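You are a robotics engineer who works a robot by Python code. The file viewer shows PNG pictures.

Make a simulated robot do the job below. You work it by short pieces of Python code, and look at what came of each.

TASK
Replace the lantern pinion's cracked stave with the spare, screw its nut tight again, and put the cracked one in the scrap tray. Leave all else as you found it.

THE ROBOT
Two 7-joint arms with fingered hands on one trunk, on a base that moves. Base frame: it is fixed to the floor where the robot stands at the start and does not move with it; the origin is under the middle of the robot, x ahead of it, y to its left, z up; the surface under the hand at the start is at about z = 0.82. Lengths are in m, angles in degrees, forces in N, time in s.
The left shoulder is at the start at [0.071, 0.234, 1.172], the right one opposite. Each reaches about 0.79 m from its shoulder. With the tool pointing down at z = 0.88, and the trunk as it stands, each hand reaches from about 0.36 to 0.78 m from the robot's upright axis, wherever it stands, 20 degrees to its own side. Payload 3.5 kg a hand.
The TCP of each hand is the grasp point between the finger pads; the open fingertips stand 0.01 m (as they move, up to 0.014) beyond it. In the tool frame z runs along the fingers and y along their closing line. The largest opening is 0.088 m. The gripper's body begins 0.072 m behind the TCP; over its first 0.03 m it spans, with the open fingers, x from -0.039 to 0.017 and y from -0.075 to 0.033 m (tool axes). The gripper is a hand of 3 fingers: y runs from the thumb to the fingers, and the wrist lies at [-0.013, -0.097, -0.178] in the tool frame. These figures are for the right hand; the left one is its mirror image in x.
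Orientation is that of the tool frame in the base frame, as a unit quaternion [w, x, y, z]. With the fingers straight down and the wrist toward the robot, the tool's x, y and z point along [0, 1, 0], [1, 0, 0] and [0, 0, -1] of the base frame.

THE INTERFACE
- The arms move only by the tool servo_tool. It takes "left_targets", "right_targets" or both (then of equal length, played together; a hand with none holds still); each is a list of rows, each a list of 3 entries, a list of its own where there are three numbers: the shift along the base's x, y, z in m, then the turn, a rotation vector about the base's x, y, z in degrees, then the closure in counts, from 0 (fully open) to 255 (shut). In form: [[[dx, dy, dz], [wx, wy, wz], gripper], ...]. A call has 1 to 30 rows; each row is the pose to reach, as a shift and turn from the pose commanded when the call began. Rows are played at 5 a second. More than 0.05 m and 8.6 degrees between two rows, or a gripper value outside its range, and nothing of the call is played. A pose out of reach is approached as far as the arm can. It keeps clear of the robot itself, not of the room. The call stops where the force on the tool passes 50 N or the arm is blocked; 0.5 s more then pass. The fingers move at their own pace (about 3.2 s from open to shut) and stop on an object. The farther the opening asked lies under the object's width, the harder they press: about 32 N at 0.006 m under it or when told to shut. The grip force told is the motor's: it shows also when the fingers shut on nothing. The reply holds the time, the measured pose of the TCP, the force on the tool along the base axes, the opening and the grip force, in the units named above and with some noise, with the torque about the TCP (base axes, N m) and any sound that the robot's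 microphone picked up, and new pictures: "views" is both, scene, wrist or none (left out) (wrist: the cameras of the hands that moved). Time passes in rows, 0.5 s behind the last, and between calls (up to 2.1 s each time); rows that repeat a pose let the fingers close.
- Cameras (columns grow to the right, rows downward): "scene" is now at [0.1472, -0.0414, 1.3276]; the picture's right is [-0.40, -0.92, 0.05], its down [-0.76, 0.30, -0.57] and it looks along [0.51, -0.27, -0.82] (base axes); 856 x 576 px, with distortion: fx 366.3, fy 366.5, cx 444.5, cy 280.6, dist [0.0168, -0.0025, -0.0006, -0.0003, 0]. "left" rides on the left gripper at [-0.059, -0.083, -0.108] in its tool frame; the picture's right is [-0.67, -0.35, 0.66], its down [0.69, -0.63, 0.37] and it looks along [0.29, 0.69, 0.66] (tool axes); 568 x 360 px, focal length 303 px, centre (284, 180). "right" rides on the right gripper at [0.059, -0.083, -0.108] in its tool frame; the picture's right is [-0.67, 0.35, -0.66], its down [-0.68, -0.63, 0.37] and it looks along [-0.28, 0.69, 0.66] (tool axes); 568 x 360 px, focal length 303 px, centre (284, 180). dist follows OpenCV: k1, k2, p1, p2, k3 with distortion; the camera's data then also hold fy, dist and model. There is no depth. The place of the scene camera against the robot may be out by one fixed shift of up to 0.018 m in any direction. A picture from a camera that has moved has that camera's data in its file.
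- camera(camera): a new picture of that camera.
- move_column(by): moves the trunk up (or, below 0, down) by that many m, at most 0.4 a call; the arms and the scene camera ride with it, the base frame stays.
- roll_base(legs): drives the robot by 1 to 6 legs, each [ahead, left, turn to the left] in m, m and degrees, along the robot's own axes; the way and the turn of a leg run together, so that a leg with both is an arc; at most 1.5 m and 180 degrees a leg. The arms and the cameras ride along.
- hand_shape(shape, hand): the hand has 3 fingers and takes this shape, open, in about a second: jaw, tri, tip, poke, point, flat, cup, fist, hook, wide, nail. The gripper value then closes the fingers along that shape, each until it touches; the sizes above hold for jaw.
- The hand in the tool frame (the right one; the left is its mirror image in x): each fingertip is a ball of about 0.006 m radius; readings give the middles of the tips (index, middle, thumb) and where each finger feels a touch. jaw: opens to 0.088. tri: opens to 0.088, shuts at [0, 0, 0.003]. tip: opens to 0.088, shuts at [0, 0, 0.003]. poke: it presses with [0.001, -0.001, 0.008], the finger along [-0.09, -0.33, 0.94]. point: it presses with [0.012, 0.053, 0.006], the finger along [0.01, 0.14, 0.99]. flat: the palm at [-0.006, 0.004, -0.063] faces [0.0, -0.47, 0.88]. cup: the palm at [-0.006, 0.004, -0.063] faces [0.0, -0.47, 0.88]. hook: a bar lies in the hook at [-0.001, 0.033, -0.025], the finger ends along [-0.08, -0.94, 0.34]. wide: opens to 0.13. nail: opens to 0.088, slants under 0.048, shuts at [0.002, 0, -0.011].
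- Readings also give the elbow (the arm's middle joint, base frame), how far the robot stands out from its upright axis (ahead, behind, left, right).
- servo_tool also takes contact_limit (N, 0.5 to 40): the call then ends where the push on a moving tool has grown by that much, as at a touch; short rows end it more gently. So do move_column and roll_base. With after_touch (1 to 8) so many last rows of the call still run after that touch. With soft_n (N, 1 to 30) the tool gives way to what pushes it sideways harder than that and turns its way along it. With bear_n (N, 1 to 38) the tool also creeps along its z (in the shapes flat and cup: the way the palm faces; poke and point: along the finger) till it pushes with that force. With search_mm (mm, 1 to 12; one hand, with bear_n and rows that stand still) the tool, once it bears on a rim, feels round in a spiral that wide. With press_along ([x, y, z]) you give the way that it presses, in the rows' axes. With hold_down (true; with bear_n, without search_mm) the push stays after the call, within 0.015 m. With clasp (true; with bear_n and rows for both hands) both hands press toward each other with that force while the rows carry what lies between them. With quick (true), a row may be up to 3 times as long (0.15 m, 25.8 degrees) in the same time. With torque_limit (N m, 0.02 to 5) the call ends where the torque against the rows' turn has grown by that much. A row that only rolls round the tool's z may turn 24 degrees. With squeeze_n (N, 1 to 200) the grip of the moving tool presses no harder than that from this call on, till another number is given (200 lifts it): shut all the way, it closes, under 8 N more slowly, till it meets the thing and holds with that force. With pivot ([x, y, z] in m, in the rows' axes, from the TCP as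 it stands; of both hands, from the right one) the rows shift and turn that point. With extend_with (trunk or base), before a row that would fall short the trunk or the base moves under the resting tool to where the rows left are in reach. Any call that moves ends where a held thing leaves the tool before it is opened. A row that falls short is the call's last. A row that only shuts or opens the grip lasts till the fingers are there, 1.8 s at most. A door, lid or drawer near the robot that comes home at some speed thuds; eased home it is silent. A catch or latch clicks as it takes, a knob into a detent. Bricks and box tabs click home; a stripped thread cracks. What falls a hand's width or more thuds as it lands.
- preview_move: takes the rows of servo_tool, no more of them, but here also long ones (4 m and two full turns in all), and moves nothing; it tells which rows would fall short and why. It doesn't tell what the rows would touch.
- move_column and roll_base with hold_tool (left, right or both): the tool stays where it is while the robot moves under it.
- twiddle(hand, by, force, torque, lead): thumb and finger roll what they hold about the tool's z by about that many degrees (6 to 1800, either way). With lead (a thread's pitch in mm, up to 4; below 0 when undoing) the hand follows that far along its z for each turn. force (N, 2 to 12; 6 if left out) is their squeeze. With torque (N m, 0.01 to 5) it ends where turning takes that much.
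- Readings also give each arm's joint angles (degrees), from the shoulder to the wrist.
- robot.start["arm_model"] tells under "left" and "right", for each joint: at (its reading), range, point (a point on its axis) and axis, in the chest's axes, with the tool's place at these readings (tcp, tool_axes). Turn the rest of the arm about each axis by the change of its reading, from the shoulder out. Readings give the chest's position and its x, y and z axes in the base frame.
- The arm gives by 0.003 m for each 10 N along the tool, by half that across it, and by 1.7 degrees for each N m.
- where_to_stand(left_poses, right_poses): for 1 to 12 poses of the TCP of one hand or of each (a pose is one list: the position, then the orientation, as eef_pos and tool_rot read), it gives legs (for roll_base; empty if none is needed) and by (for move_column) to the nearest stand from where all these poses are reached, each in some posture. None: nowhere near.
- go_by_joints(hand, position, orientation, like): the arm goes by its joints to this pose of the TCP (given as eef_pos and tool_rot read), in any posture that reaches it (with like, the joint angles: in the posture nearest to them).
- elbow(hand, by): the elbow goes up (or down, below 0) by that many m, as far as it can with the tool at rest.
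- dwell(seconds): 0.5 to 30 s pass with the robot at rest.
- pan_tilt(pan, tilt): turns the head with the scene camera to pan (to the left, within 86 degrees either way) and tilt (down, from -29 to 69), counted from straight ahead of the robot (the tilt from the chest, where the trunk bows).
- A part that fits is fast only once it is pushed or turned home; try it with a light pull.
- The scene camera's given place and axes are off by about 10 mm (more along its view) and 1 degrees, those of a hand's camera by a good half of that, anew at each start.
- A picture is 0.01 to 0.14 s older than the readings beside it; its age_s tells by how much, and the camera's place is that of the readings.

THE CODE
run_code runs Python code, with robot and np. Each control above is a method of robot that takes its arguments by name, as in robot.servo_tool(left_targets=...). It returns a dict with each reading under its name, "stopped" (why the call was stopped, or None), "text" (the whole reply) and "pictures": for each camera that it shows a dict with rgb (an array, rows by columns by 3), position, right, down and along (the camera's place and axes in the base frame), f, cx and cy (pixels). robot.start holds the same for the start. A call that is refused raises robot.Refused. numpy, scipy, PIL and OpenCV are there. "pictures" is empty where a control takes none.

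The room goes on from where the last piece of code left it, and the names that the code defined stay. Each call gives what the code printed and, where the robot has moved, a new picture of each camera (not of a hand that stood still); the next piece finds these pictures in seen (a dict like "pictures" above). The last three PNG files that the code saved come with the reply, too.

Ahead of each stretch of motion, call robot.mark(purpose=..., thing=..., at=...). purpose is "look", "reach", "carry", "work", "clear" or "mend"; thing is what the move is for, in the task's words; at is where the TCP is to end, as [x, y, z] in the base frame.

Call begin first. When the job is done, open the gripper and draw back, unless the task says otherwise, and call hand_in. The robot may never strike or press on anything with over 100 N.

Request:
begin()

```text
The code runs in /workdir/runs/start0.
clock: 0.0
left_eef_pos: [0.5009, 0.0975, 1.1164]
left_tool_rot: [-0.001, 0.706, 0.708, 0.0]
left_force: [-1.0, -0.4, 0.4]
left_moment: [0.0, 0.01, -0.02]
left_grip_width: 0.0879
left_grip_force: 0.0
left_shape: jaw
left_fingertips: [[-0.0057, 0.0491, 0.0019], [0.0091, 0.0501, 0.0027], [0.0002, -0.0495, 0.001]]
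left_joint angles: [93.4, 54.0, -54.6, 112.6, 107.7, -119.3, 114.9]
left_elbow: [0.3302, 0.3802, 1.2167]
right_eef_pos: [0.4284, -0.3396, 1.1207]
right_tool_rot: [-0.001, 0.707, 0.707, 0.0]
right_force: [-0.5, 0.5, 0.5]
right_moment: [0.0, -0.02, 0.02]
right_grip_width: 0.0878
right_grip_force: 0.0
right_shape: jaw
right_fingertips: [[0.0052, 0.0487, 0.0019], [-0.0093, 0.0504, 0.0034], [0.0003, -0.0501, 0.0013]]
right_joint angles: [77.7, 109.3, -51.1, 127.2, 112.5, -78.7, 68.2]
right_elbow: [0.0984, -0.5185, 1.2684]
trunk travel left (down, up): [-0.235, 0.219]
robot x, y, heading: [-0.0004, 0.0002, -0.1]
stands out: [0.565, 0.23, 0.444, 0.596]
chest position: [0.0115, -0.0002, 1.1584]
chest axes: [[0.9915, 0.0001, -0.1304], [0.0, 1.0, 0.0009], [0.1304, -0.0009, 0.9915]]
head pan, tilt: [-23.6, 48.2]
at 0 s; pictures: scene, right, left
```

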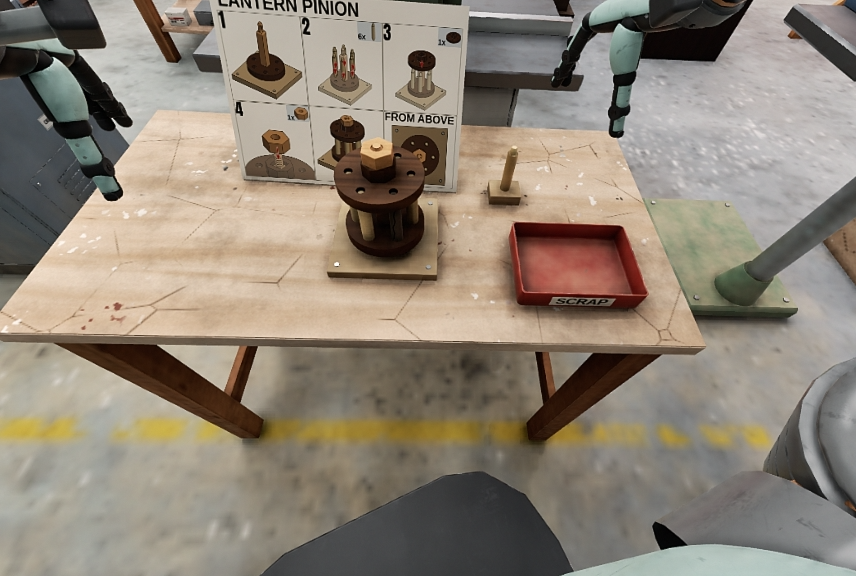

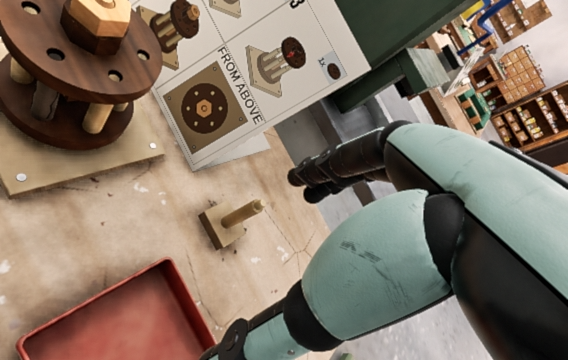

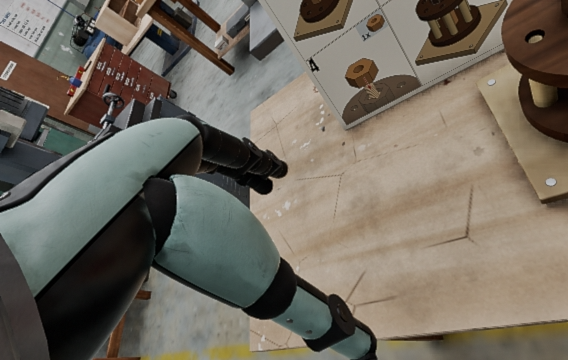

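```python
import cv2, json
from PIL import Image
print(robot.start.keys())
P=robot.start['pictures']
for k,v in P.items():
    print(k,{a:b for a,b in v.items() if a!='rgb'})
print(robot.start['arm_model'])
def crop(pic,box,s,name):
    im=Image.fromarray(pic['rgb']).crop(box)
    im=im.resize((int(im.width*s),int(im.height*s)),Image.BICUBIC); im.save(name)
crop(P['scene'],(200,0,480,200),4,'a.png')
crop(P['scene'],(310,120,540,300),5,'b.png')
crop(P['right'],(0,0,290,270),4,'c.png')
```

```text
dict_keys(['stopped', 'text', 'clock', 'left_eef_pos', 'left_tool_rot', 'left_force', 'left_moment', 'left_grip_width', 'left_grip_force', 'left_shape', 'left_fingertips', 'left_joint angles', 'left_elbow', 'right_eef_pos', 'right_tool_rot', 'right_force', 'right_moment', 'right_grip_width', 'right_grip_force', 'right_shape', 'right_fingertips', 'right_joint angles', 'right_elbow', 'trunk travel left (down, up)', 'robot x, y, heading', 'stands out', 'chest position', 'chest axes', 'head pan, tilt', 'pictures', 'arm_model'])
scene {'position': array([ 0.1472, -0.0414,  1.3276]), 'right': array([-0.3969, -0.9164,  0.0514]), 'down': array([-0.7644,  0.299 , -0.5712]), 'along': array([ 0.5081, -0.266 , -0.8192]), 'f': 366.3, 'cx': 444.5, 'cy': 280.6, 'fy': 366.5, 'dist': array([ 0.0168, -0.0025, -0.0006, -0.0003,  0.    ]), 'model': 'radial', 'age_s': 0.04}
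right {'position': array([ 0.3459, -0.2797,  1.2286]), 'right': array([ 0.3506, -0.6707,  0.6536]), 'down': array([-0.6292, -0.6856, -0.3661]), 'along': array([ 0.6937, -0.2829, -0.6624]), 'f': 303.3, 'cx': 284.0, 'cy': 180.0, 'age_s': 0.016}
left {'position': array([0.418 , 0.0379, 1.2241]), 'right': array([-0.3502, -0.6702, -0.6543]), 'down': array([-0.6317,  0.6848, -0.3634]), 'along': array([ 0.6917,  0.2861, -0.6632]), 'f': 303.3, 'cx': 284.0, 'cy': 180.0, 'age_s': 0.025}
{'left': {'at': [93.39, 53.98, -54.62, 112.64, 107.67, -119.32, 114.85], 'range': [[-66.0, 170.0], [-23.0, 147.0], [-147.0, 147.0], [2.0, 144.0], [-164.0, 164.0], [-164.0, 164.0], [-172.0, 172.0]], 'point': [[0.0367, 0.174, 0.0007], [0.0566, 0.2352, 0.0209], [0.1287, 0.2856, 0.0411], [0.3102, 0.3801, 0.0996], [0.3465, 0.2986, 0.1348], [0.3679, 0.1128, 0.1877], [0.4065, 0.1128, 0.1486]], 'axis': [[0.0007, -0.9556, -0.2947], [-0.0617, -0.2942, 0.9538], [-0.7989, -0.5583, -0.2239], [0.3968, -0.2093, -0.8938], [-0.1097, 0.9559, -0.2725], [-0.9111, 0.363, -0.1954], [-0.7017, 0.0002, 0.7125]], 'slides': [False, False, False, False, False, False, False], 'tcp': [0.4873, 0.1, 0.0242], 'tool_axes': [[-0.0008, 1.0, -0.0011], [0.9913, 0.0009, 0.1316], [0.1316, -0.001, -0.9913]]}, 'right': {'at': [77.67, 109.3, -51.08, 127.16, 112.53, -78.72, 68.22], 'range': [[-66.0, 170.0], [-23.0, 147.0], [-147.0, 147.0], [2.0, 144.0], [-164.0, 164.0], [-164.0, 164.0], [-172.0, 172.0]], 'point': [[0.0367, -0.172, 0.001], [0.0561, -0.2348, 0.0161], [0.0528, -0.3208, 0.0435], [0.0708, -0.5184, 0.1202], [0.1526, -0.4782, 0.15], [0.2952, -0.3501, 0.1823], [0.3338, -0.3501, 0.1431]], 'axis': [[-0.0009, -0.9551, 0.2963], [-0.211, -0.2895, -0.9336], [-0.0369, -0.9521, 0.3036], [-0.4494, 0.2871, 0.8459], [0.7337, 0.6589, 0.1661], [0.9237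, -0.3218, 0.2078], [0.7019, 0.0004, -0.7123]], 'slides': [False, False, False, False, False, False, False], 'tcp': [0.4147, -0.3374, 0.0188], 'tool_axes': [[0.0003, 1.0, 0.0009], [0.9913, -0.0005, 0.1319], [0.1319, 0.0008, -0.9913]]}}
at 0 s; pictures: a.png, b.png, c.png
```

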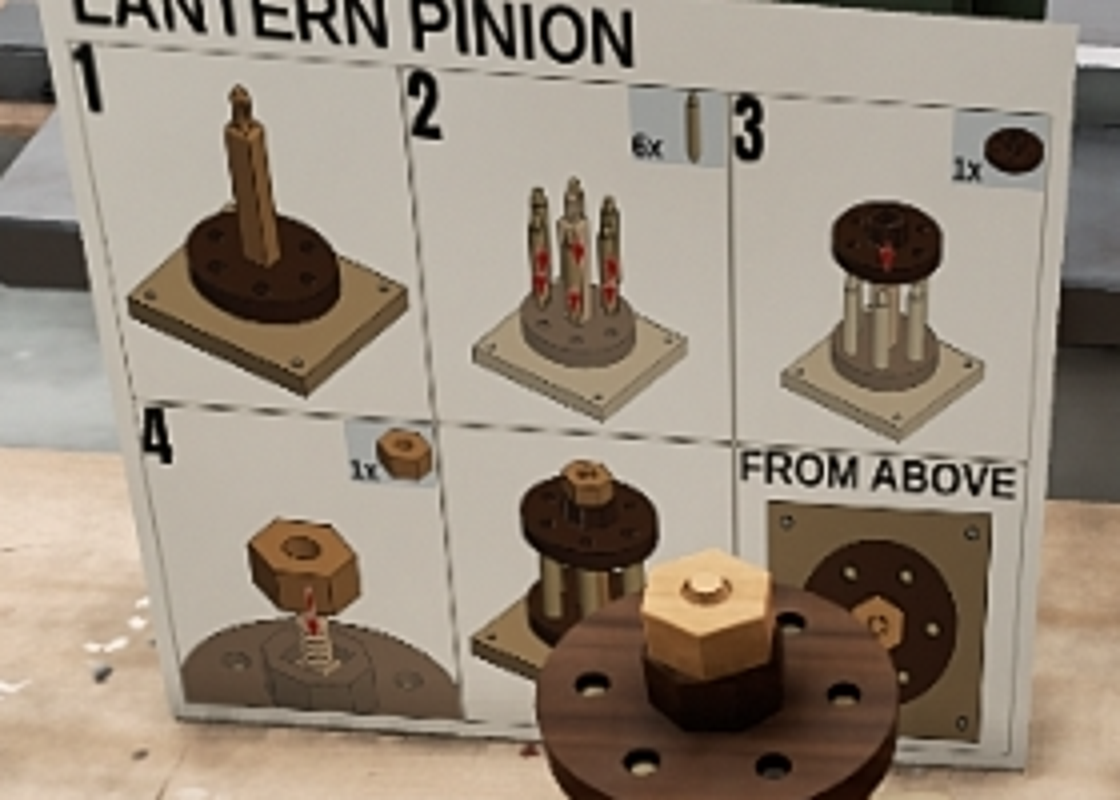

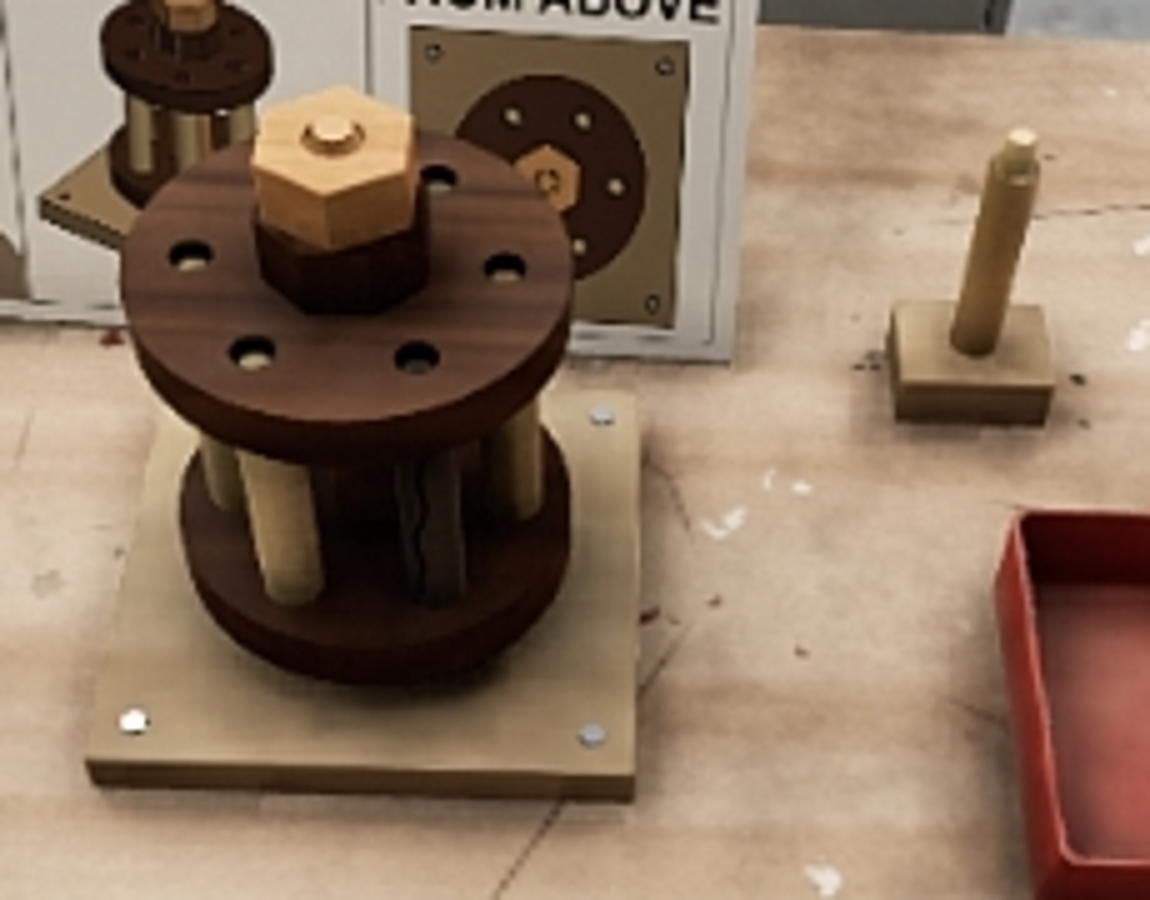

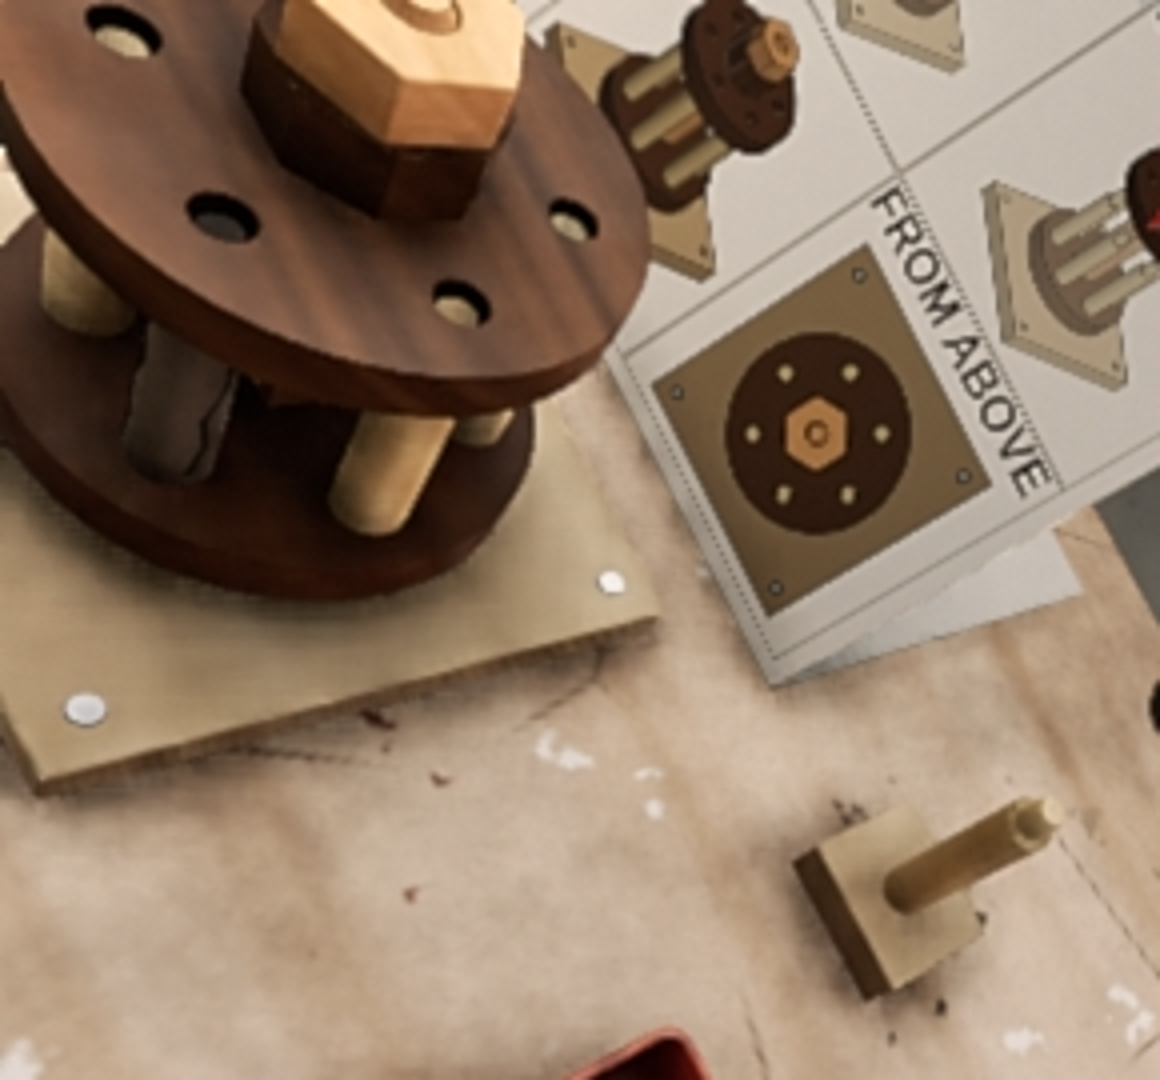

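```python
def avgpic(cam,n=6):
    ps=[robot.camera(camera=cam)['pictures'][cam] for _ in range(n)]
    p=dict(ps[-1]); p['rgb']=np.clip(np.mean([q['rgb'].astype(float) for q in ps],0)+0.5,0,255).astype(np.uint8)
    for k in ('position','right','down','along'): p[k]=np.mean([q[k] for q in ps],0)
    return p
S0=avgpic('scene');R0=avgpic('right');L0=avgpic('left')
r=robot.camera(camera='scene'); print(r['text'])
def crop(pic,box,s,name,gamma=1.0,pts=None,grid=None):
    a=pic['rgb'] if isinstance(pic,dict) else pic
    a=(255*(a/255.)**gamma).astype(np.uint8)
    im=Image.fromarray(a).crop(box)
    im=np.array(im.resize((int(im.width*s),int(im.height*s)),Image.BICUBIC))
    if pts is not None:
        for q in pts:
            x=(q[0]+0.5-box[0])*s; y=(q[1]+0.5-box[1])*s
            if np.isfinite(x+y) and abs(x)<1e5 and abs(y)<1e5: cv2.circle(im,(int(x),int(y)),1,(0,255,255),-1)
    Image.fromarray(im).save(name)
crop(S0,(320,130,450,290),7,'a.png',0.7)
crop(R0,(0,0,180,210),6,'b.png',0.7)
crop(L0,(440,0,568,220),5,'c.png',0.7)
for p in (S0,R0,L0): print({a:b for a,b in p.items() if a!='rgb'})
```

```text
taken
{'position': array([ 0.1472, -0.0414,  1.3276]), 'right': array([-0.3969, -0.9164,  0.0514]), 'down': array([-0.7644,  0.299 , -0.5712]), 'along': array([ 0.5081, -0.266 , -0.8192]), 'f': 366.3, 'cx': 444.5, 'cy': 280.6, 'fy': 366.5, 'dist': array([ 0.0168, -0.0025, -0.0006, -0.0003,  0.    ]), 'model': 'radial', 'age_s': 0.04}
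{'position': array([ 0.3459, -0.2797,  1.2286]), 'right': array([ 0.3506, -0.6707,  0.6536]), 'down': array([-0.6292, -0.6856, -0.3661]), 'along': array([ 0.6937, -0.2829, -0.6624]), 'f': 303.3, 'cx': 284.0, 'cy': 180.0, 'age_s': 0.016}
{'position': array([0.418 , 0.0379, 1.2241]), 'right': array([-0.3502, -0.6702, -0.6543]), 'down': array([-0.6317,  0.6848, -0.3634]), 'along': array([ 0.6917,  0.2861, -0.6632]), 'f': 303.3, 'cx': 284.0, 'cy': 180.0, 'age_s': 0.025}
at 0 s; pictures: a.png, b.png, c.png
```

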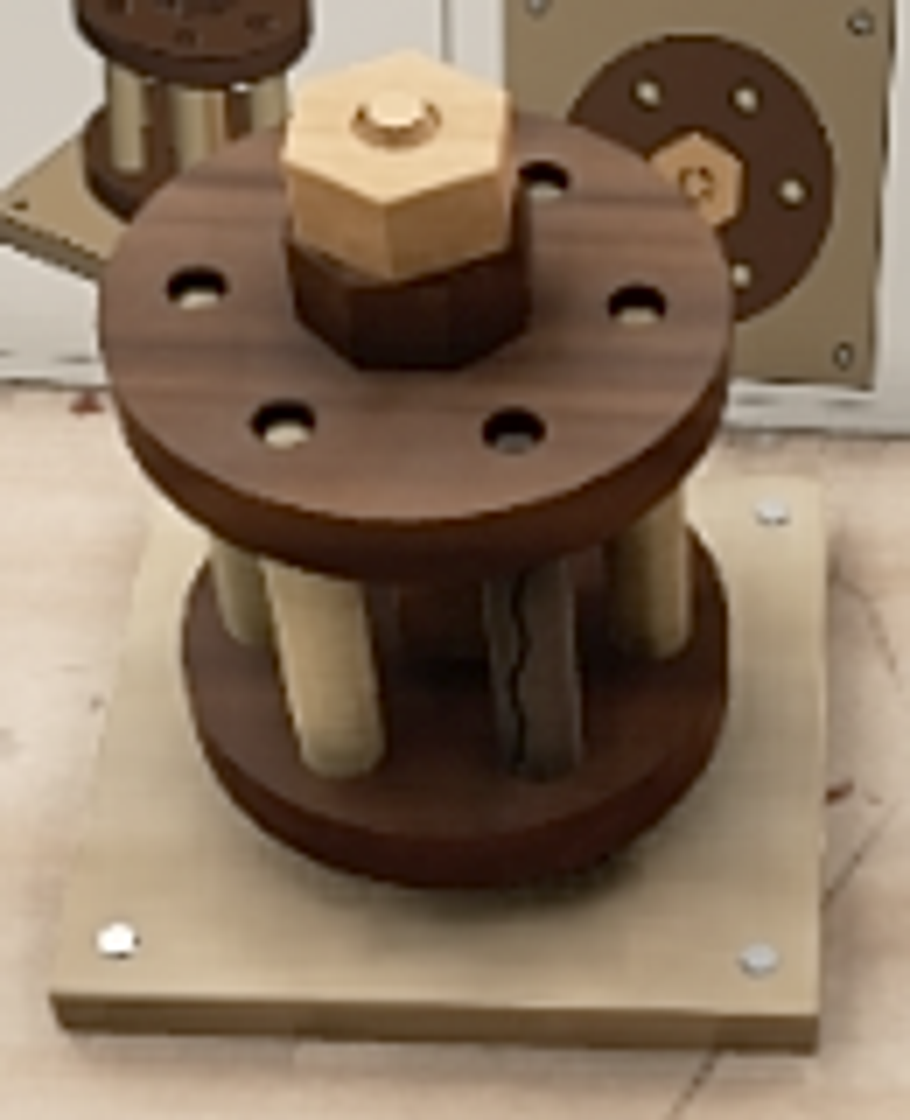

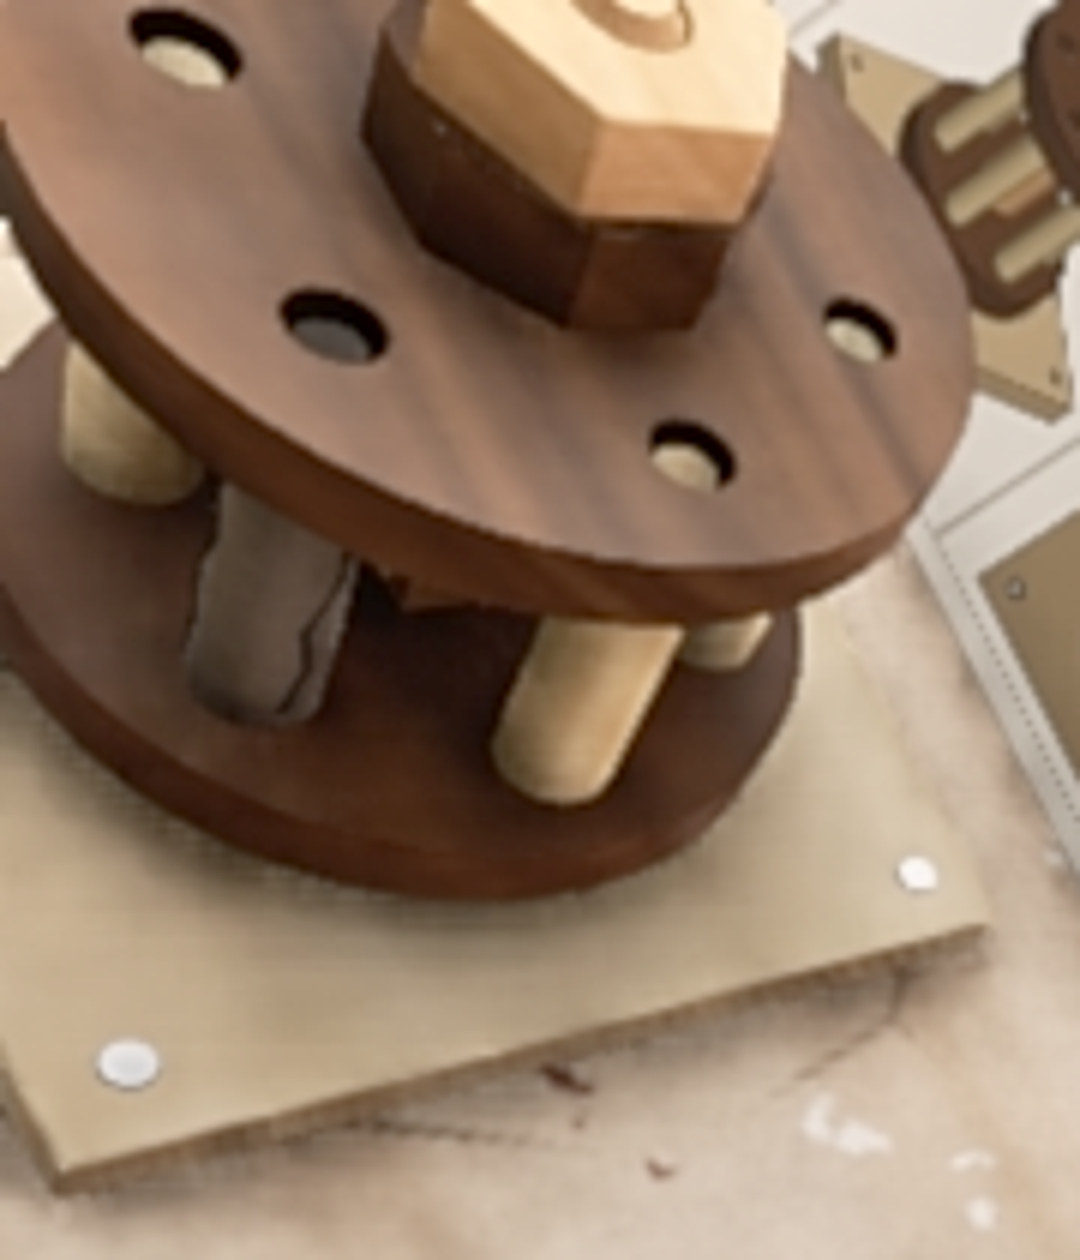

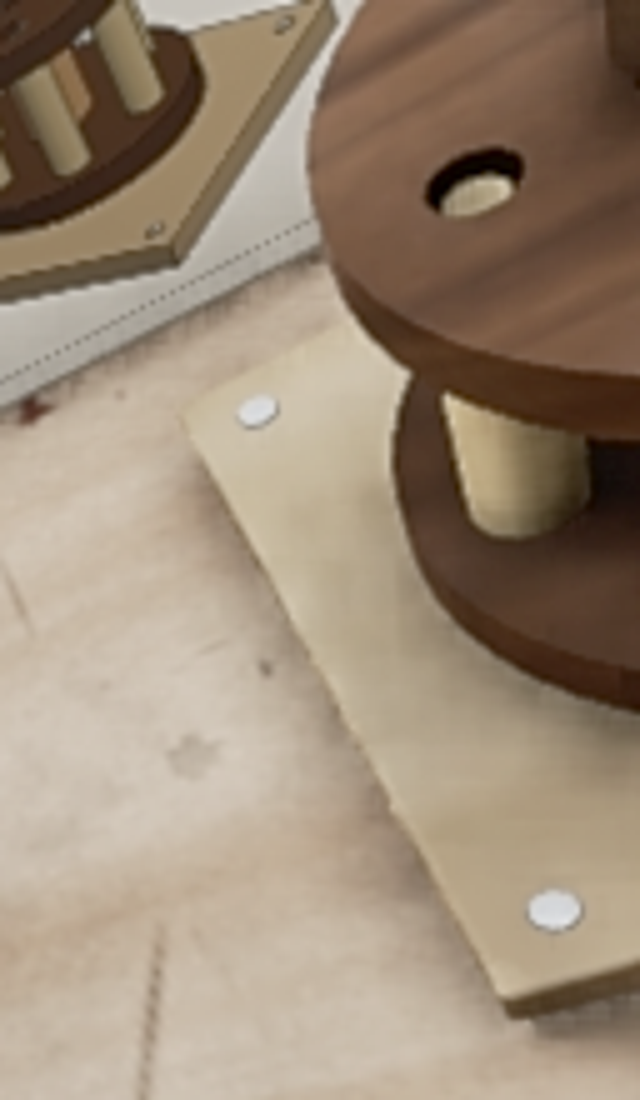

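```python
from scipy.spatial.transform import Rotation as Rot
from scipy.optimize import least_squares
np.set_printoptions(precision=4,suppress=True,linewidth=160)
def camR(p):
    M=np.array([p['right'],p['down'],p['along']]); u,_,v=np.linalg.svd(M); return u@v
def K(p): return np.array([[p['f'],0,p['cx']],[0,p.get('fy',p['f']),p['cy']],[0,0,1.]])
def proj(p,X):
    X=np.atleast_2d(X).astype(float); Y=(X-p['position'])@camR(p).T
    uv,_=cv2.projectPoints(Y,np.zeros(3),np.zeros(3),K(p),np.array(p.get('dist',np.zeros(5)),float))
    return uv[:,0,:]
def ray(p,uv):
    n=cv2.undistortPoints(np.array([[uv]],float),K(p),np.array(p.get('dist',np.zeros(5)),float))[0,0]
    d=camR(p).T@np.array([n[0],n[1],1]); return d/np.linalg.norm(d)
def onz(p,uv,z):
    d=ray(p,uv); return p['position']+d*(z-p['position'][2])/d[2]
def tri(obs):
    A=np.zeros((3,3));b=np.zeros(3)
    for p,uv in obs:
        d=ray(p,uv);M=np.eye(3)-np.outer(d,d);A+=M;b+=M@p['position']
    X=np.linalg.solve(A,b)
    return X,[round(float(np.linalg.norm(np.cross(X-p['position'],ray(p,uv)))),4) for p,uv in obs]
def px(o,s,q): return (o[0]+q[0]/s-0.5,o[1]+q[1]/s-0.5)
s=lambda *q:px((320,130),7,q); r_=lambda *q:px((0,0),6,q); l_=lambda *q:px((440,0),5,q)
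s5=lambda *q:px((310,120),5,q); r4=lambda *q:px((0,0),4,q)
pts={'Hl':[(S0,s(197,288)),(L0,l_(475,183))],
'Hnl':[(S0,s(283,423)),(R0,r_(185,48))],
'Hc':[(S0,s(513,430)),(R0,r_(334,326))],
'Hr':[(S0,s(637,303)),(R0,r_(692,456))],
'Hfr':[(S0,s(542,179)),(R0,r_(860,331))],
'Snl':[(S0,s(117,940)),(L0,l_(554,910))],
'Snr':[(S0,s(758,959)),(R0,r_(128,1063))],
'Sfr':[(S0,s(772,512)),(R0,r_(917,873))],
'Nnr':[(S0,s(508,165)),(R0,r_(600,120))],
'Nfr':[(S0,s(515,93)),(R0,r_(778,133))],
'sparetop':[(S0,s5(1021,138)),(R0,r4(1048,812))],
'blk_nl':[(S0,s5(898,381)),(R0,r4(815,851))],
'blk_nr':[(S0,s5(1056,387)),(R0,r4(893,989))],
'plate_nr_top':[(S0,s(817,1016)),(R0,r_(62,1172))],
'plate_nr_bot':[(S0,s(817,1052)),(R0,r_(55,1195))],
'card_r':[(S0,s5(732,368)),(R0,r4(772,688))],
}
for k,o in pts.items(): print(k,*tri(o))
```

```text
Hl [ 0.5809 -0.0997  0.9857] [0.0007, 0.0007]
Hnl [ 0.5425 -0.1077  0.9759] [0.0044, 0.0044]
Hc [ 0.5243 -0.1492  0.9769] [0.0045, 0.0045]
Hr [ 0.5515 -0.1854  0.9768] [0.0048, 0.0048]
Hfr [ 0.597  -0.1803  0.9761] [0.0047, 0.0047]
Snl [ 0.5286 -0.0481  0.8619] [0.0015, 0.0015]
Snr [ 0.4714 -0.183   0.854 ] [0.0048, 0.0048]
Sfr [ 0.6066 -0.241   0.8528] [0.005, 0.005]
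Nnr [ 0.5484 -0.1587  1.0188] [0.0042, 0.0042]
Nfr [ 0.5725 -0.1678  1.0171] [0.0035, 0.0035]
sparetop [ 0.5867 -0.3854  0.9495] [0.0053, 0.0053]
blk_nl [ 0.5782 -0.3513  0.8585] [0.007, 0.007]
blk_nr [ 0.5516 -0.4012  0.8649] [0.0049, 0.0049]
plate_nr_top [ 0.453  -0.1905  0.8515] [0.0051, 0.0051]
plate_nr_bot [ 0.4525 -0.1903  0.8385] [0.0045, 0.0045]
card_r [ 0.6308 -0.3062  0.8359] [0.0045, 0.0045]
at 0 s; pictures: none, as the robot has not moved
```

```python
def Rq(q): return Rot.from_quat([q[1],q[2],q[3],q[0]])
def tips(st,h): return np.array(st[h+'_eef_pos'])+Rq(st[h+'_tool_rot']).apply(np.array(st[h+'_fingertips']))
st0=robot.start
def ball(p,X,r=0.006):
    d=X-p['position'];d/=np.linalg.norm(d);a=np.cross(d,[0,0,1.]);a/=np.linalg.norm(a);b=np.cross(d,a)
    t=np.linspace(0,2*np.pi,30)[:,None]
    return proj(p,X+r*(np.cos(t)*a+np.sin(t)*b))
for h in('left','right'): print(h,proj(S0,tips(st0,h)))
print(proj(R0,tips(st0,'right')),proj(L0,tips(st0,'left')))
crop(S0,(540,50,640,150),8,'a.png',0.6,np.vstack([ball(S0,X) for X in tips(st0,'right')]))
crop(S0,(70,100,170,210),8,'b.png',0.6,np.vstack([ball(S0,X) for X in tips(st0,'left')]))
crop(R0,(270,140,350,220),7,'c1.png',0.6,np.vstack([ball(R0,X) for X in tips(st0,'right')]))
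crop(L0,(230,130,310,210),7,'c2.png',0.6,np.vstack([ball(L0,X) for X in tips(st0,'left')]))
def hcat(names,out):
    ims=[np.array(Image.open(n).convert('RGB')) for n in names];H=max(i.shape[0] for i in ims)
    Image.fromarray(np.hstack([np.pad(i,((0,H-i.shape[0]),(0,4),(0,0))) for i in ims])).save(out)
    import os
    for n in names: os.remove(n)
hcat(['c1.png','c2.png'],'c.png')
```

```text
left [[127.787  122.2701]
 [109.6184 125.3179]
 [114.5038 191.4413]]
right [[556.678   85.3421]
 [566.0591  83.88  ]
 [615.688  133.034 ]]
[[302.4042 171.8327]
 [317.0221 187.5233]
 [229.6699 344.1993]] [[265.9473 168.9728]
 [250.4895 185.3973]
 [336.4322 340.11  ]]
at 0 s; pictures: a.png, b.png, c.png
```

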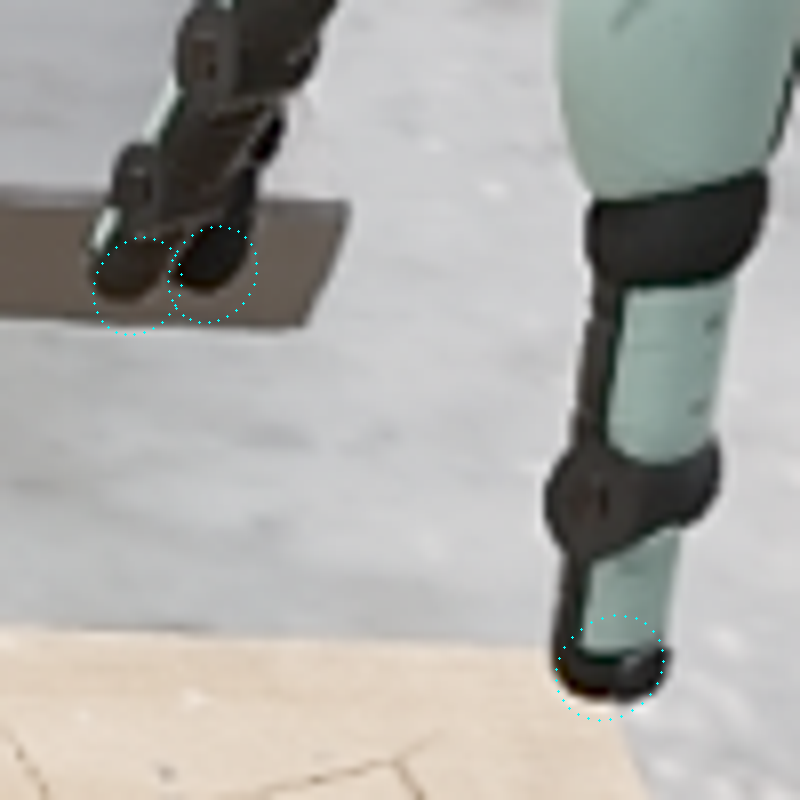

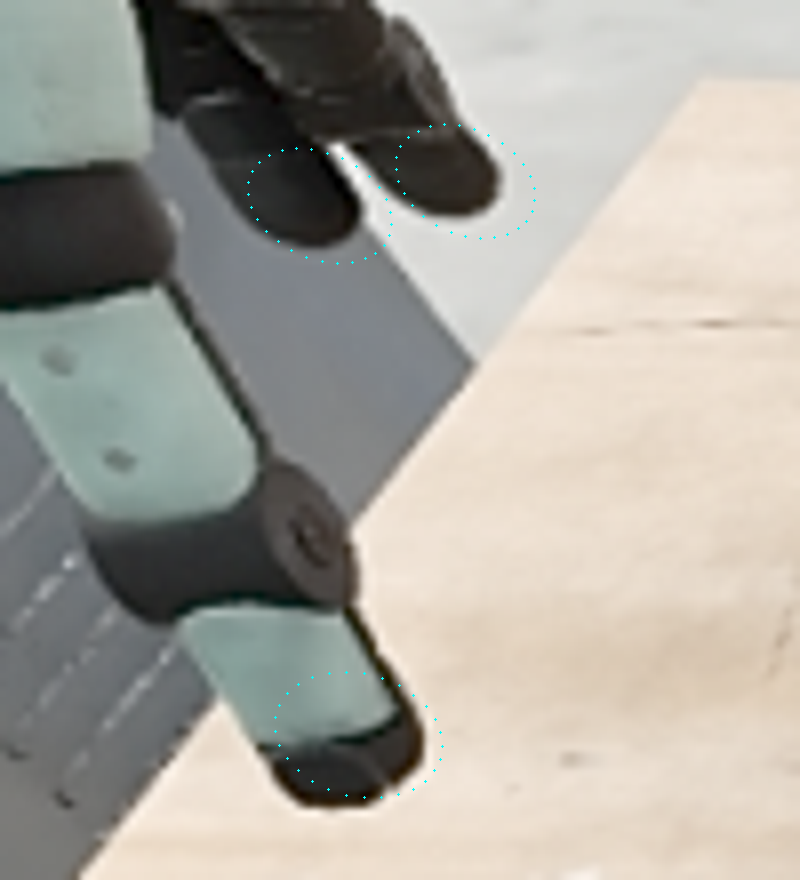

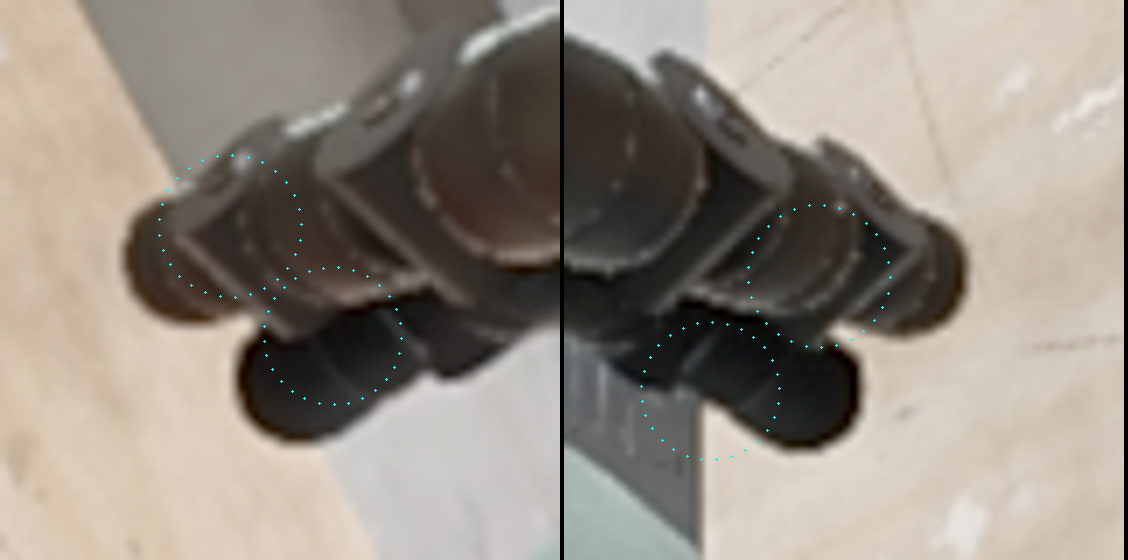

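```python
def corr(p,e):
    q=dict(p);R=camR(p)
    q['position']=p['position']+R.T@e[:3]
    R2=Rot.from_rotvec(e[3:6]).as_matrix().T@R
    q['right'],q['down'],q['along']=R2
    return q
S0['cam']='scene';R0['cam']='right';L0['cam']='left'
def pol(r,a): return np.array([r*np.cos(np.radians(a)),r*np.sin(np.radians(a)),0])
M0=dict(cx=.567,cy=-.143,zt=.97,rh=.043,ph=188.,rs=.104,ps=202.,zs=.845,rn=.026,pn=158.,zn=1.012,ztab=.82)
def model(name,m):
    c=np.array([m['cx'],m['cy'],0]);Z=np.array([0,0,1.])
    k,i=name
    if k=='H': return c+pol(m['rh'],m['ph']+60*i)+Z*m['zt']
    if k=='S': return c+pol(m['rs'],m['ps']+90*i)+Z*m['zs']
    if k=='N': return c+pol(m['rn'],m['pn']+60*i)+Z*m['zn']
OBS=[]  # (pic, what, uv, sigma)
for p,w,uv in [(S0,('H',-2),s(197,288)),(L0,('H',-2),l_(475,183)),(S0,('H',-1),s(283,423)),(R0,('H',-1),r_(185,48)),
 (S0,('H',0),s(513,430)),(R0,('H',0),r_(334,326)),(S0,('H',1),s(637,303)),(R0,('H',1),r_(692,456)),(S0,('H',2),s(542,179)),(R0,('H',2),r_(860,331)),
 (S0,('S',-1),s(117,940)),(L0,('S',-1),l_(554,910)),(L0,('S',2),l_(258,411)),(S0,('S',0),s(758,959)),(R0,('S',0),r_(128,1063)),(S0,('S',1),s(772,512)),(R0,('S',1),r_(917,873))]: OBS.append((p,w,uv,0.3))
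for p,w,uv in [(S0,('N',0),s(387,203)),(S0,('N',1),s(508,165)),(S0,('N',2),s(515,93)),(S0,('N',3),s(410,48)),(S0,('N',4),s(293,85)),(S0,('N',5),s(283,160)),(R0,('N',1),r_(600,120)),(R0,('N',2),r_(778,133))]: OBS.append((p,w,uv,0.7))
FREE={}
for k in ['sparetop','blk_nl','blk_nr','plate_nr_top','plate_nr_bot','card_r']:
    FREE[k]=tri(pts[k])[0]
    for p,uv in pts[k]: OBS.append((p,k,uv,1.0))
TAB={'plate_nr_bot','card_r'}
tr=tips(st0,'right');tl=tips(st0,'left')
for p,X,uv,sg in [(S0,tr[0],px((540,50),8,(125,265)),1.2),(S0,tr[1],px((540,50),8,(207,255)),1.2),(S0,tr[2],px((540,50),8,(610,655)),1.5),
 (S0,tl[0],px((70,100),8,(448,170)),1.5),(S0,tl[1],px((70,100),8,(308,197)),1.5),(S0,tl[2],px((70,100),8,(348,745)),2),
 (R0,tr[0],px((270,140),7,(188,260)),2.5),(R0,tr[1],px((270,140),7,(300,378)),2.5),(L0,tl[0],px((230,130),7,(341,273)),2.5),(L0,tl[1],px((230,130),7,(236,388)),2.5)]: OBS.append((p,X,uv,sg))
CAMS=['scene','right','left']
PRI=[('ztab',.82,.006)]
def solve(verbose=True):
    global E,M,FR
    mk=list(M0);fk=list(FREE)
    def un(x):
        e={c:x[6*i:6*i+6] for i,c in enumerate(CAMS)};m=dict(zip(mk,x[18:18+len(mk)]));f=dict(zip(fk,x[18+len(mk):].reshape(-1,3)));return e,m,f
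    def res(x):
        e,m,f=un(x);out=[];cache={}
        for p,w,uv,sg in OBS:
            if id(p) not in cache:
                q=corr(p,e[p['cam']]);cache[id(p)]=(q,camR(q))
            q,R=cache[id(p)]
            X=f[w] if isinstance(w,str) else (model(w,m) if isinstance(w,tuple) else w)
            if 'dist' in q: pr=proj(q,X)[0]
            else:
                Y=R@(X-q['position']);pr=np.array([q['cx'],q['cy']])+q['f']*Y[:2]/Y[2]
            out+=list((pr-uv)/sg)
        out+=list(e['scene']/np.array([.008,.008,.012,.012,.012,.012]))
        for c in CAMS[1:]: out+=list(e[c]/np.array([.0035,.0035,.005,.008,.008,.008]))
        for k in TAB: out.append((f[k][2]-m['ztab'])/.0005)
        for k,v,sg in PRI: out.append((m[k]-v)/sg)
        return np.array(out)
    x0=np.r_[np.zeros(18),[M0[k] for k in mk],np.array([FREE[k] for k in fk]).ravel()]
    so=least_squares(res,x0,x_scale='jac',loss='soft_l1',f_scale=2);E,M,FR=un(so.x)
    sd=np.sqrt(np.diag(np.linalg.pinv(so.jac.T@so.jac,rcond=1e-16)));_,ms,fs=un(sd)
    if verbose:
        print('cost',so.cost,len(so.fun))
        for c in CAMS: print(c,E[c][:3],np.degrees(E[c][3:]))
        print({k:(round(float(M[k]),4),round(float(ms[k]),4)) for k in mk})
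        for k in fk:
            if not k.startswith('_'): print(k,FR[k],fs[k])
        for i,o in enumerate(OBS):
            rr=so.fun[2*i:2*i+2]
            if np.linalg.norm(rr)>2.5: print('big',o[0]['cam'],o[1],rr*o[3])
solve()
def C(p): return corr(p,E[p['cam']])
```

```text
cost 14.340115564081103 115
scene [-0.0001 -0.0012 -0.0005] [-0.4487  0.1157  0.1926]
right [ 0.0039 -0.0028  0.0057] [ 0.2286 -0.1267  0.2907]
left [-0.0063 -0.0004 -0.0021] [-0.2604 -0.4497  0.2741]
{'cx': (0.5761, 0.0027), 'cy': (-0.1449, 0.0007), 'zt': (0.9722, 0.0025), 'rh': (0.0456, 0.0003), 'ph': (186.5386, 0.2431), 'rs': (0.1051, 0.0007), 'ps': (201.4983, 0.205), 'zs': (0.8449, 0.0033), 'rn': (0.0243, 0.0004), 'pn': (156.7791, 0.8554), 'zn': (1.0137, 0.0022), 'ztab': (0.8265, 0.004)}
sparetop [ 0.5958 -0.3907  0.941 ] [0.0055 0.0035 0.0058]
blk_nl [ 0.5883 -0.3565  0.846 ] [0.0052 0.003  0.0071]
blk_nr [ 0.5632 -0.4087  0.8499] [0.0048 0.0038 0.007 ]
plate_nr_top [ 0.4597 -0.191   0.8414] [0.0025 0.0013 0.0046]
plate_nr_bot [ 0.46   -0.1904  0.8265] [0.0023 0.0014 0.004 ]
card_r [ 0.6401 -0.3089  0.8265] [0.0039 0.0021 0.0041]
at 0 s; pictures: none, as the robot has not moved
```

```python
def zon(p,uv,xy):
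    d=ray(p,uv);o=p['position'];t=np.dot(np.array(xy[:2])-o[:2],d[:2])/np.dot(d[:2],d[:2]);return o+t*d
Sc,Rc,Lc=C(S0),C(R0),C(L0)
c0=np.array([M['cx'],M['cy'],0])
def rp(X): v=X-c0;return round(np.hypot(v[0],v[1]),4),round(np.degrees(np.arctan2(v[1],v[0]))%360,1)
print('nut bottom',zon(Sc,s(390,283),model(('N',0),M)),zon(Rc,r_(582,218),model(('N',1),M)),zon(Rc,r_(738,222),model(('N',2),M)))
print('hub',[rp(onz(Rc,r_(*q),M['zt'])) for q in [(362,135),(422,245),(565,327),(692,328)]],[rp(onz(Sc,s(*q),M['zt'])) for q in [(297,318),(357,366),(455,370),(528,325)]])
print('disc',[rp(onz(Rc,r_(*q),M['zt'])) for q in [(100,300),(400,505),(700,567),(975,370)]],[rp(onz(Sc,s(*q),M['zt'])) for q in [(100,310),(400,520),(730,320)]])
X=onz(Sc,s(400,520),M['zt']);print('disc under',zon(Sc,s(405,583),X),'low top',zon(Sc,s(440,838),X),zon(Sc,s(445,888),X))
print('stave foot',zon(Sc,s(343,745),model(('H',-1),M)),zon(Rc,r_(553,760),model(('H',1),M)))
print('tray rim',[onz(Sc,q,0.86) for q in [(512,222),(624,224),(648,296),(516,293)]])
print('tray foot',[onz(Sc,q,0.825) for q in [(517,304),(638,309)]])
print('table',[onz(Sc,q,0.825) for q in [(157,111),(615,131),(705,347),(0,333)]])
print('card',[onz(Sc,q,0.825) for q in [(244,180),(457,193)]])
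def quat(yaw,tilt=0):
    R=Rot.from_euler('z',yaw,degrees=True)*Rot.from_euler('y',-tilt,degrees=True)*Rot.from_matrix(np.array([[0,1,0],[1,0,0],[0,0,-1.]]).T)
    q=R.as_quat();return [q[3],q[0],q[1],q[2]]
for h in('right','left'):
    d=np.array([.576,-.145,1.005])-st0[h+'_eef_pos']
    for y in(-120,-90,-60,-30,0,30,60,90,120):
        r=robot.preview_move(**{h+'_targets':[[list(d),[0,0,y],0]]});print(h,y,r['text'][:300])
```

```text
nut bottom [ 0.554  -0.1343  0.9953] [ 0.5572 -0.1605  0.9954] [ 0.5789 -0.1689  0.9952]
hub [(np.float64(0.0248), np.float64(132.5)), (np.float64(0.0242), np.float64(177.6)), (np.float64(0.0242), np.float64(225.5)), (np.float64(0.025), np.float64(271.9))] [(np.float64(0.0254), np.float64(85.5)), (np.float64(0.0244), np.float64(131.6)), (np.float64(0.0241), np.float64(179.8)), (np.float64(0.0244), np.float64(228.6))]
disc [(np.float64(0.0672), np.float64(172.9)), (np.float64(0.067), np.float64(206.6)), (np.float64(0.0655), np.float64(239.7)), (np.float64(0.0655), np.float64(308.3))] [(np.float64(0.0646), np.float64(74.0)), (np.float64(0.0657), np.float64(158.9)), (np.float64(0.065), np.float64(243.5))]
disc under [ 0.515  -0.1206  0.9553] low top [ 0.515  -0.1204  0.8753] [ 0.5151 -0.12    0.8573]
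stave foot [ 0.549  -0.1084  0.8757] [ 0.5582 -0.1872  0.8749]
tray rim [array([ 0.504 , -0.3539,  0.86  ]), array([ 0.4269, -0.5411,  0.86  ]), array([ 0.2896, -0.4757,  0.86  ]), array([ 0.3715, -0.2856,  0.86  ])]
tray foot [array([ 0.3691, -0.2947,  0.825 ]), array([ 0.2865, -0.4751,  0.825 ])]
table [array([1.1143, 0.2117, 0.825 ]), array([ 0.7011, -0.7581,  0.825 ]), array([ 0.1934, -0.5267,  0.825 ]), array([0.6022, 0.4109, 0.825 ])]
card [array([0.8181, 0.0661, 0.825 ]), array([ 0.6397, -0.3123,  0.825 ])]
right -120 right hand would fall short: row 1 (row 1: joint 5, 7 at its end (1 is at the shoulder); short by 0.04 m and 18.0 degrees; another posture of the arm reaches the last pose; with extend_with the robot looks for a place from which the rows are in reach)
right fingertips at the last pose, as now bent (
right -90 every row is in reach
right fingertips at the last pose, as now bent (base frame): [[0.58, -0.193, 1.004], [0.566, -0.194, 1.003], [0.575, -0.094, 1.005]]
right -60 every row is in reach
right fingertips at the last pose, as now bent (base frame): [[0.604, -0.184, 1.004], [0.592, -0.192, 1.003], [0.55, -0.1, 1.005]]
right -30 every row is in reach
right fingertips at the last pose, as now bent (base frame): [[0.62, -0.164, 1.004], [0.614, -0.177, 1.003], [0.531, -0.119, 1.005]]
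right 0 every row is in reach
right fingertips at the last pose, as now bent (base frame): [[0.624, -0.139, 1.004], [0.625, -0.153, 1.003], [0.525, -0.144, 1.005]]
right 30 every row is in reach
right fingertips at the last pose, as now bent (base frame): [[0.615, -0.115, 1.004], [0.623, -0.127, 1.003], [0.531, -0.169, 1.005]]
right 60 every row is in reach
right fingertips at the last pose, as now bent (base frame): [[0.595, -0.099, 1.004], [0.608, -0.105, 1.003], [0.55, -0.187, 1.005]]
right 90 every row is in reach
right fingertips at the last pose, as now bent (base frame): [[0.57, -0.095, 1.004], [0.584, -0.094, 1.003], [0.575, -0.194, 1.005]]
right 120 every row is in reach
right fingertips at the last pose, as now bent (base frame): [[0.546, -0.104, 1.004], [0.558, -0.096, 1.003], [0.6, -0.187, 1.005]]
left -120 left hand would fall short: row 1 (row 1: the arm is stretched; short by 0.036 m and 16.0 degrees; no clear posture reaches the last pose from here; it does with the base 0.071 m ahead and -0.071 to the left; it does with the tool turned by [-15.0, -26.0, 0.0] degrees about the base axes; with exten
left -90 every row is in reach
left fingertips at the last pose, as now bent (base frame): [[0.57, -0.192, 1.005], [0.584, -0.193, 1.004], [0.575, -0.093, 1.006]]
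left -60 every row is in reach
left fingertips at the last pose, as now bent (base frame): [[0.595, -0.188, 1.005], [0.608, -0.182, 1.004], [0.55, -0.1, 1.006]]
left -30 every row is in reach
left fingertips at the last pose, as now bent (base frame): [[0.615, -0.172, 1.005], [0.623, -0.161, 1.004], [0.532, -0.118, 1.006]]
left 0 every row is in reach
left fingertips at the last pose, as now bent (base frame): [[0.624, -0.148, 1.005], [0.625, -0.134, 1.004], [0.525, -0.143, 1.006]]
left 30 left hand would fall short: row 1 (row 1: the arm would meet the robot's body; short by 0.012 m and 1.0 degrees; no clear posture reaches the last pose from here; it does with the base 0.1 m ahead and 0.0 to the left; it does with the tool turned by [-13.0, -8.0, 0.0] degrees about the base axes; wi
left 60 left hand would fall short: row 1 (row 1: the arm would meet the robot's body; short by 0.053 m and 12.0 degrees; no clear posture reaches the last pose from here; it does with the base 0.071 m ahead and -0.071 to the left; with extend_with the robot looks for a place from which the rows are in reac
left 90 left hand would fall short: row 1 (row 1: the arm would meet the robot's body; short by 0.084 m and 28.0 degrees; no clear posture reaches the last pose from here; it does with the base 0.141 m ahead and -0.141 to the left; with extend_with the robot looks for a place from which the rows are in reac
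left 120 left hand would fall short: row 1 (row 1: the arm would meet the robot's body; short by 0.115 m and 50.0 degrees; no clear posture reaches the last pose from here; it does with the base 0.141 m ahead and -0.141 to the left; with extend_with the robot looks for a place from which the rows are in reac
at 0 s; pictures: scene
```

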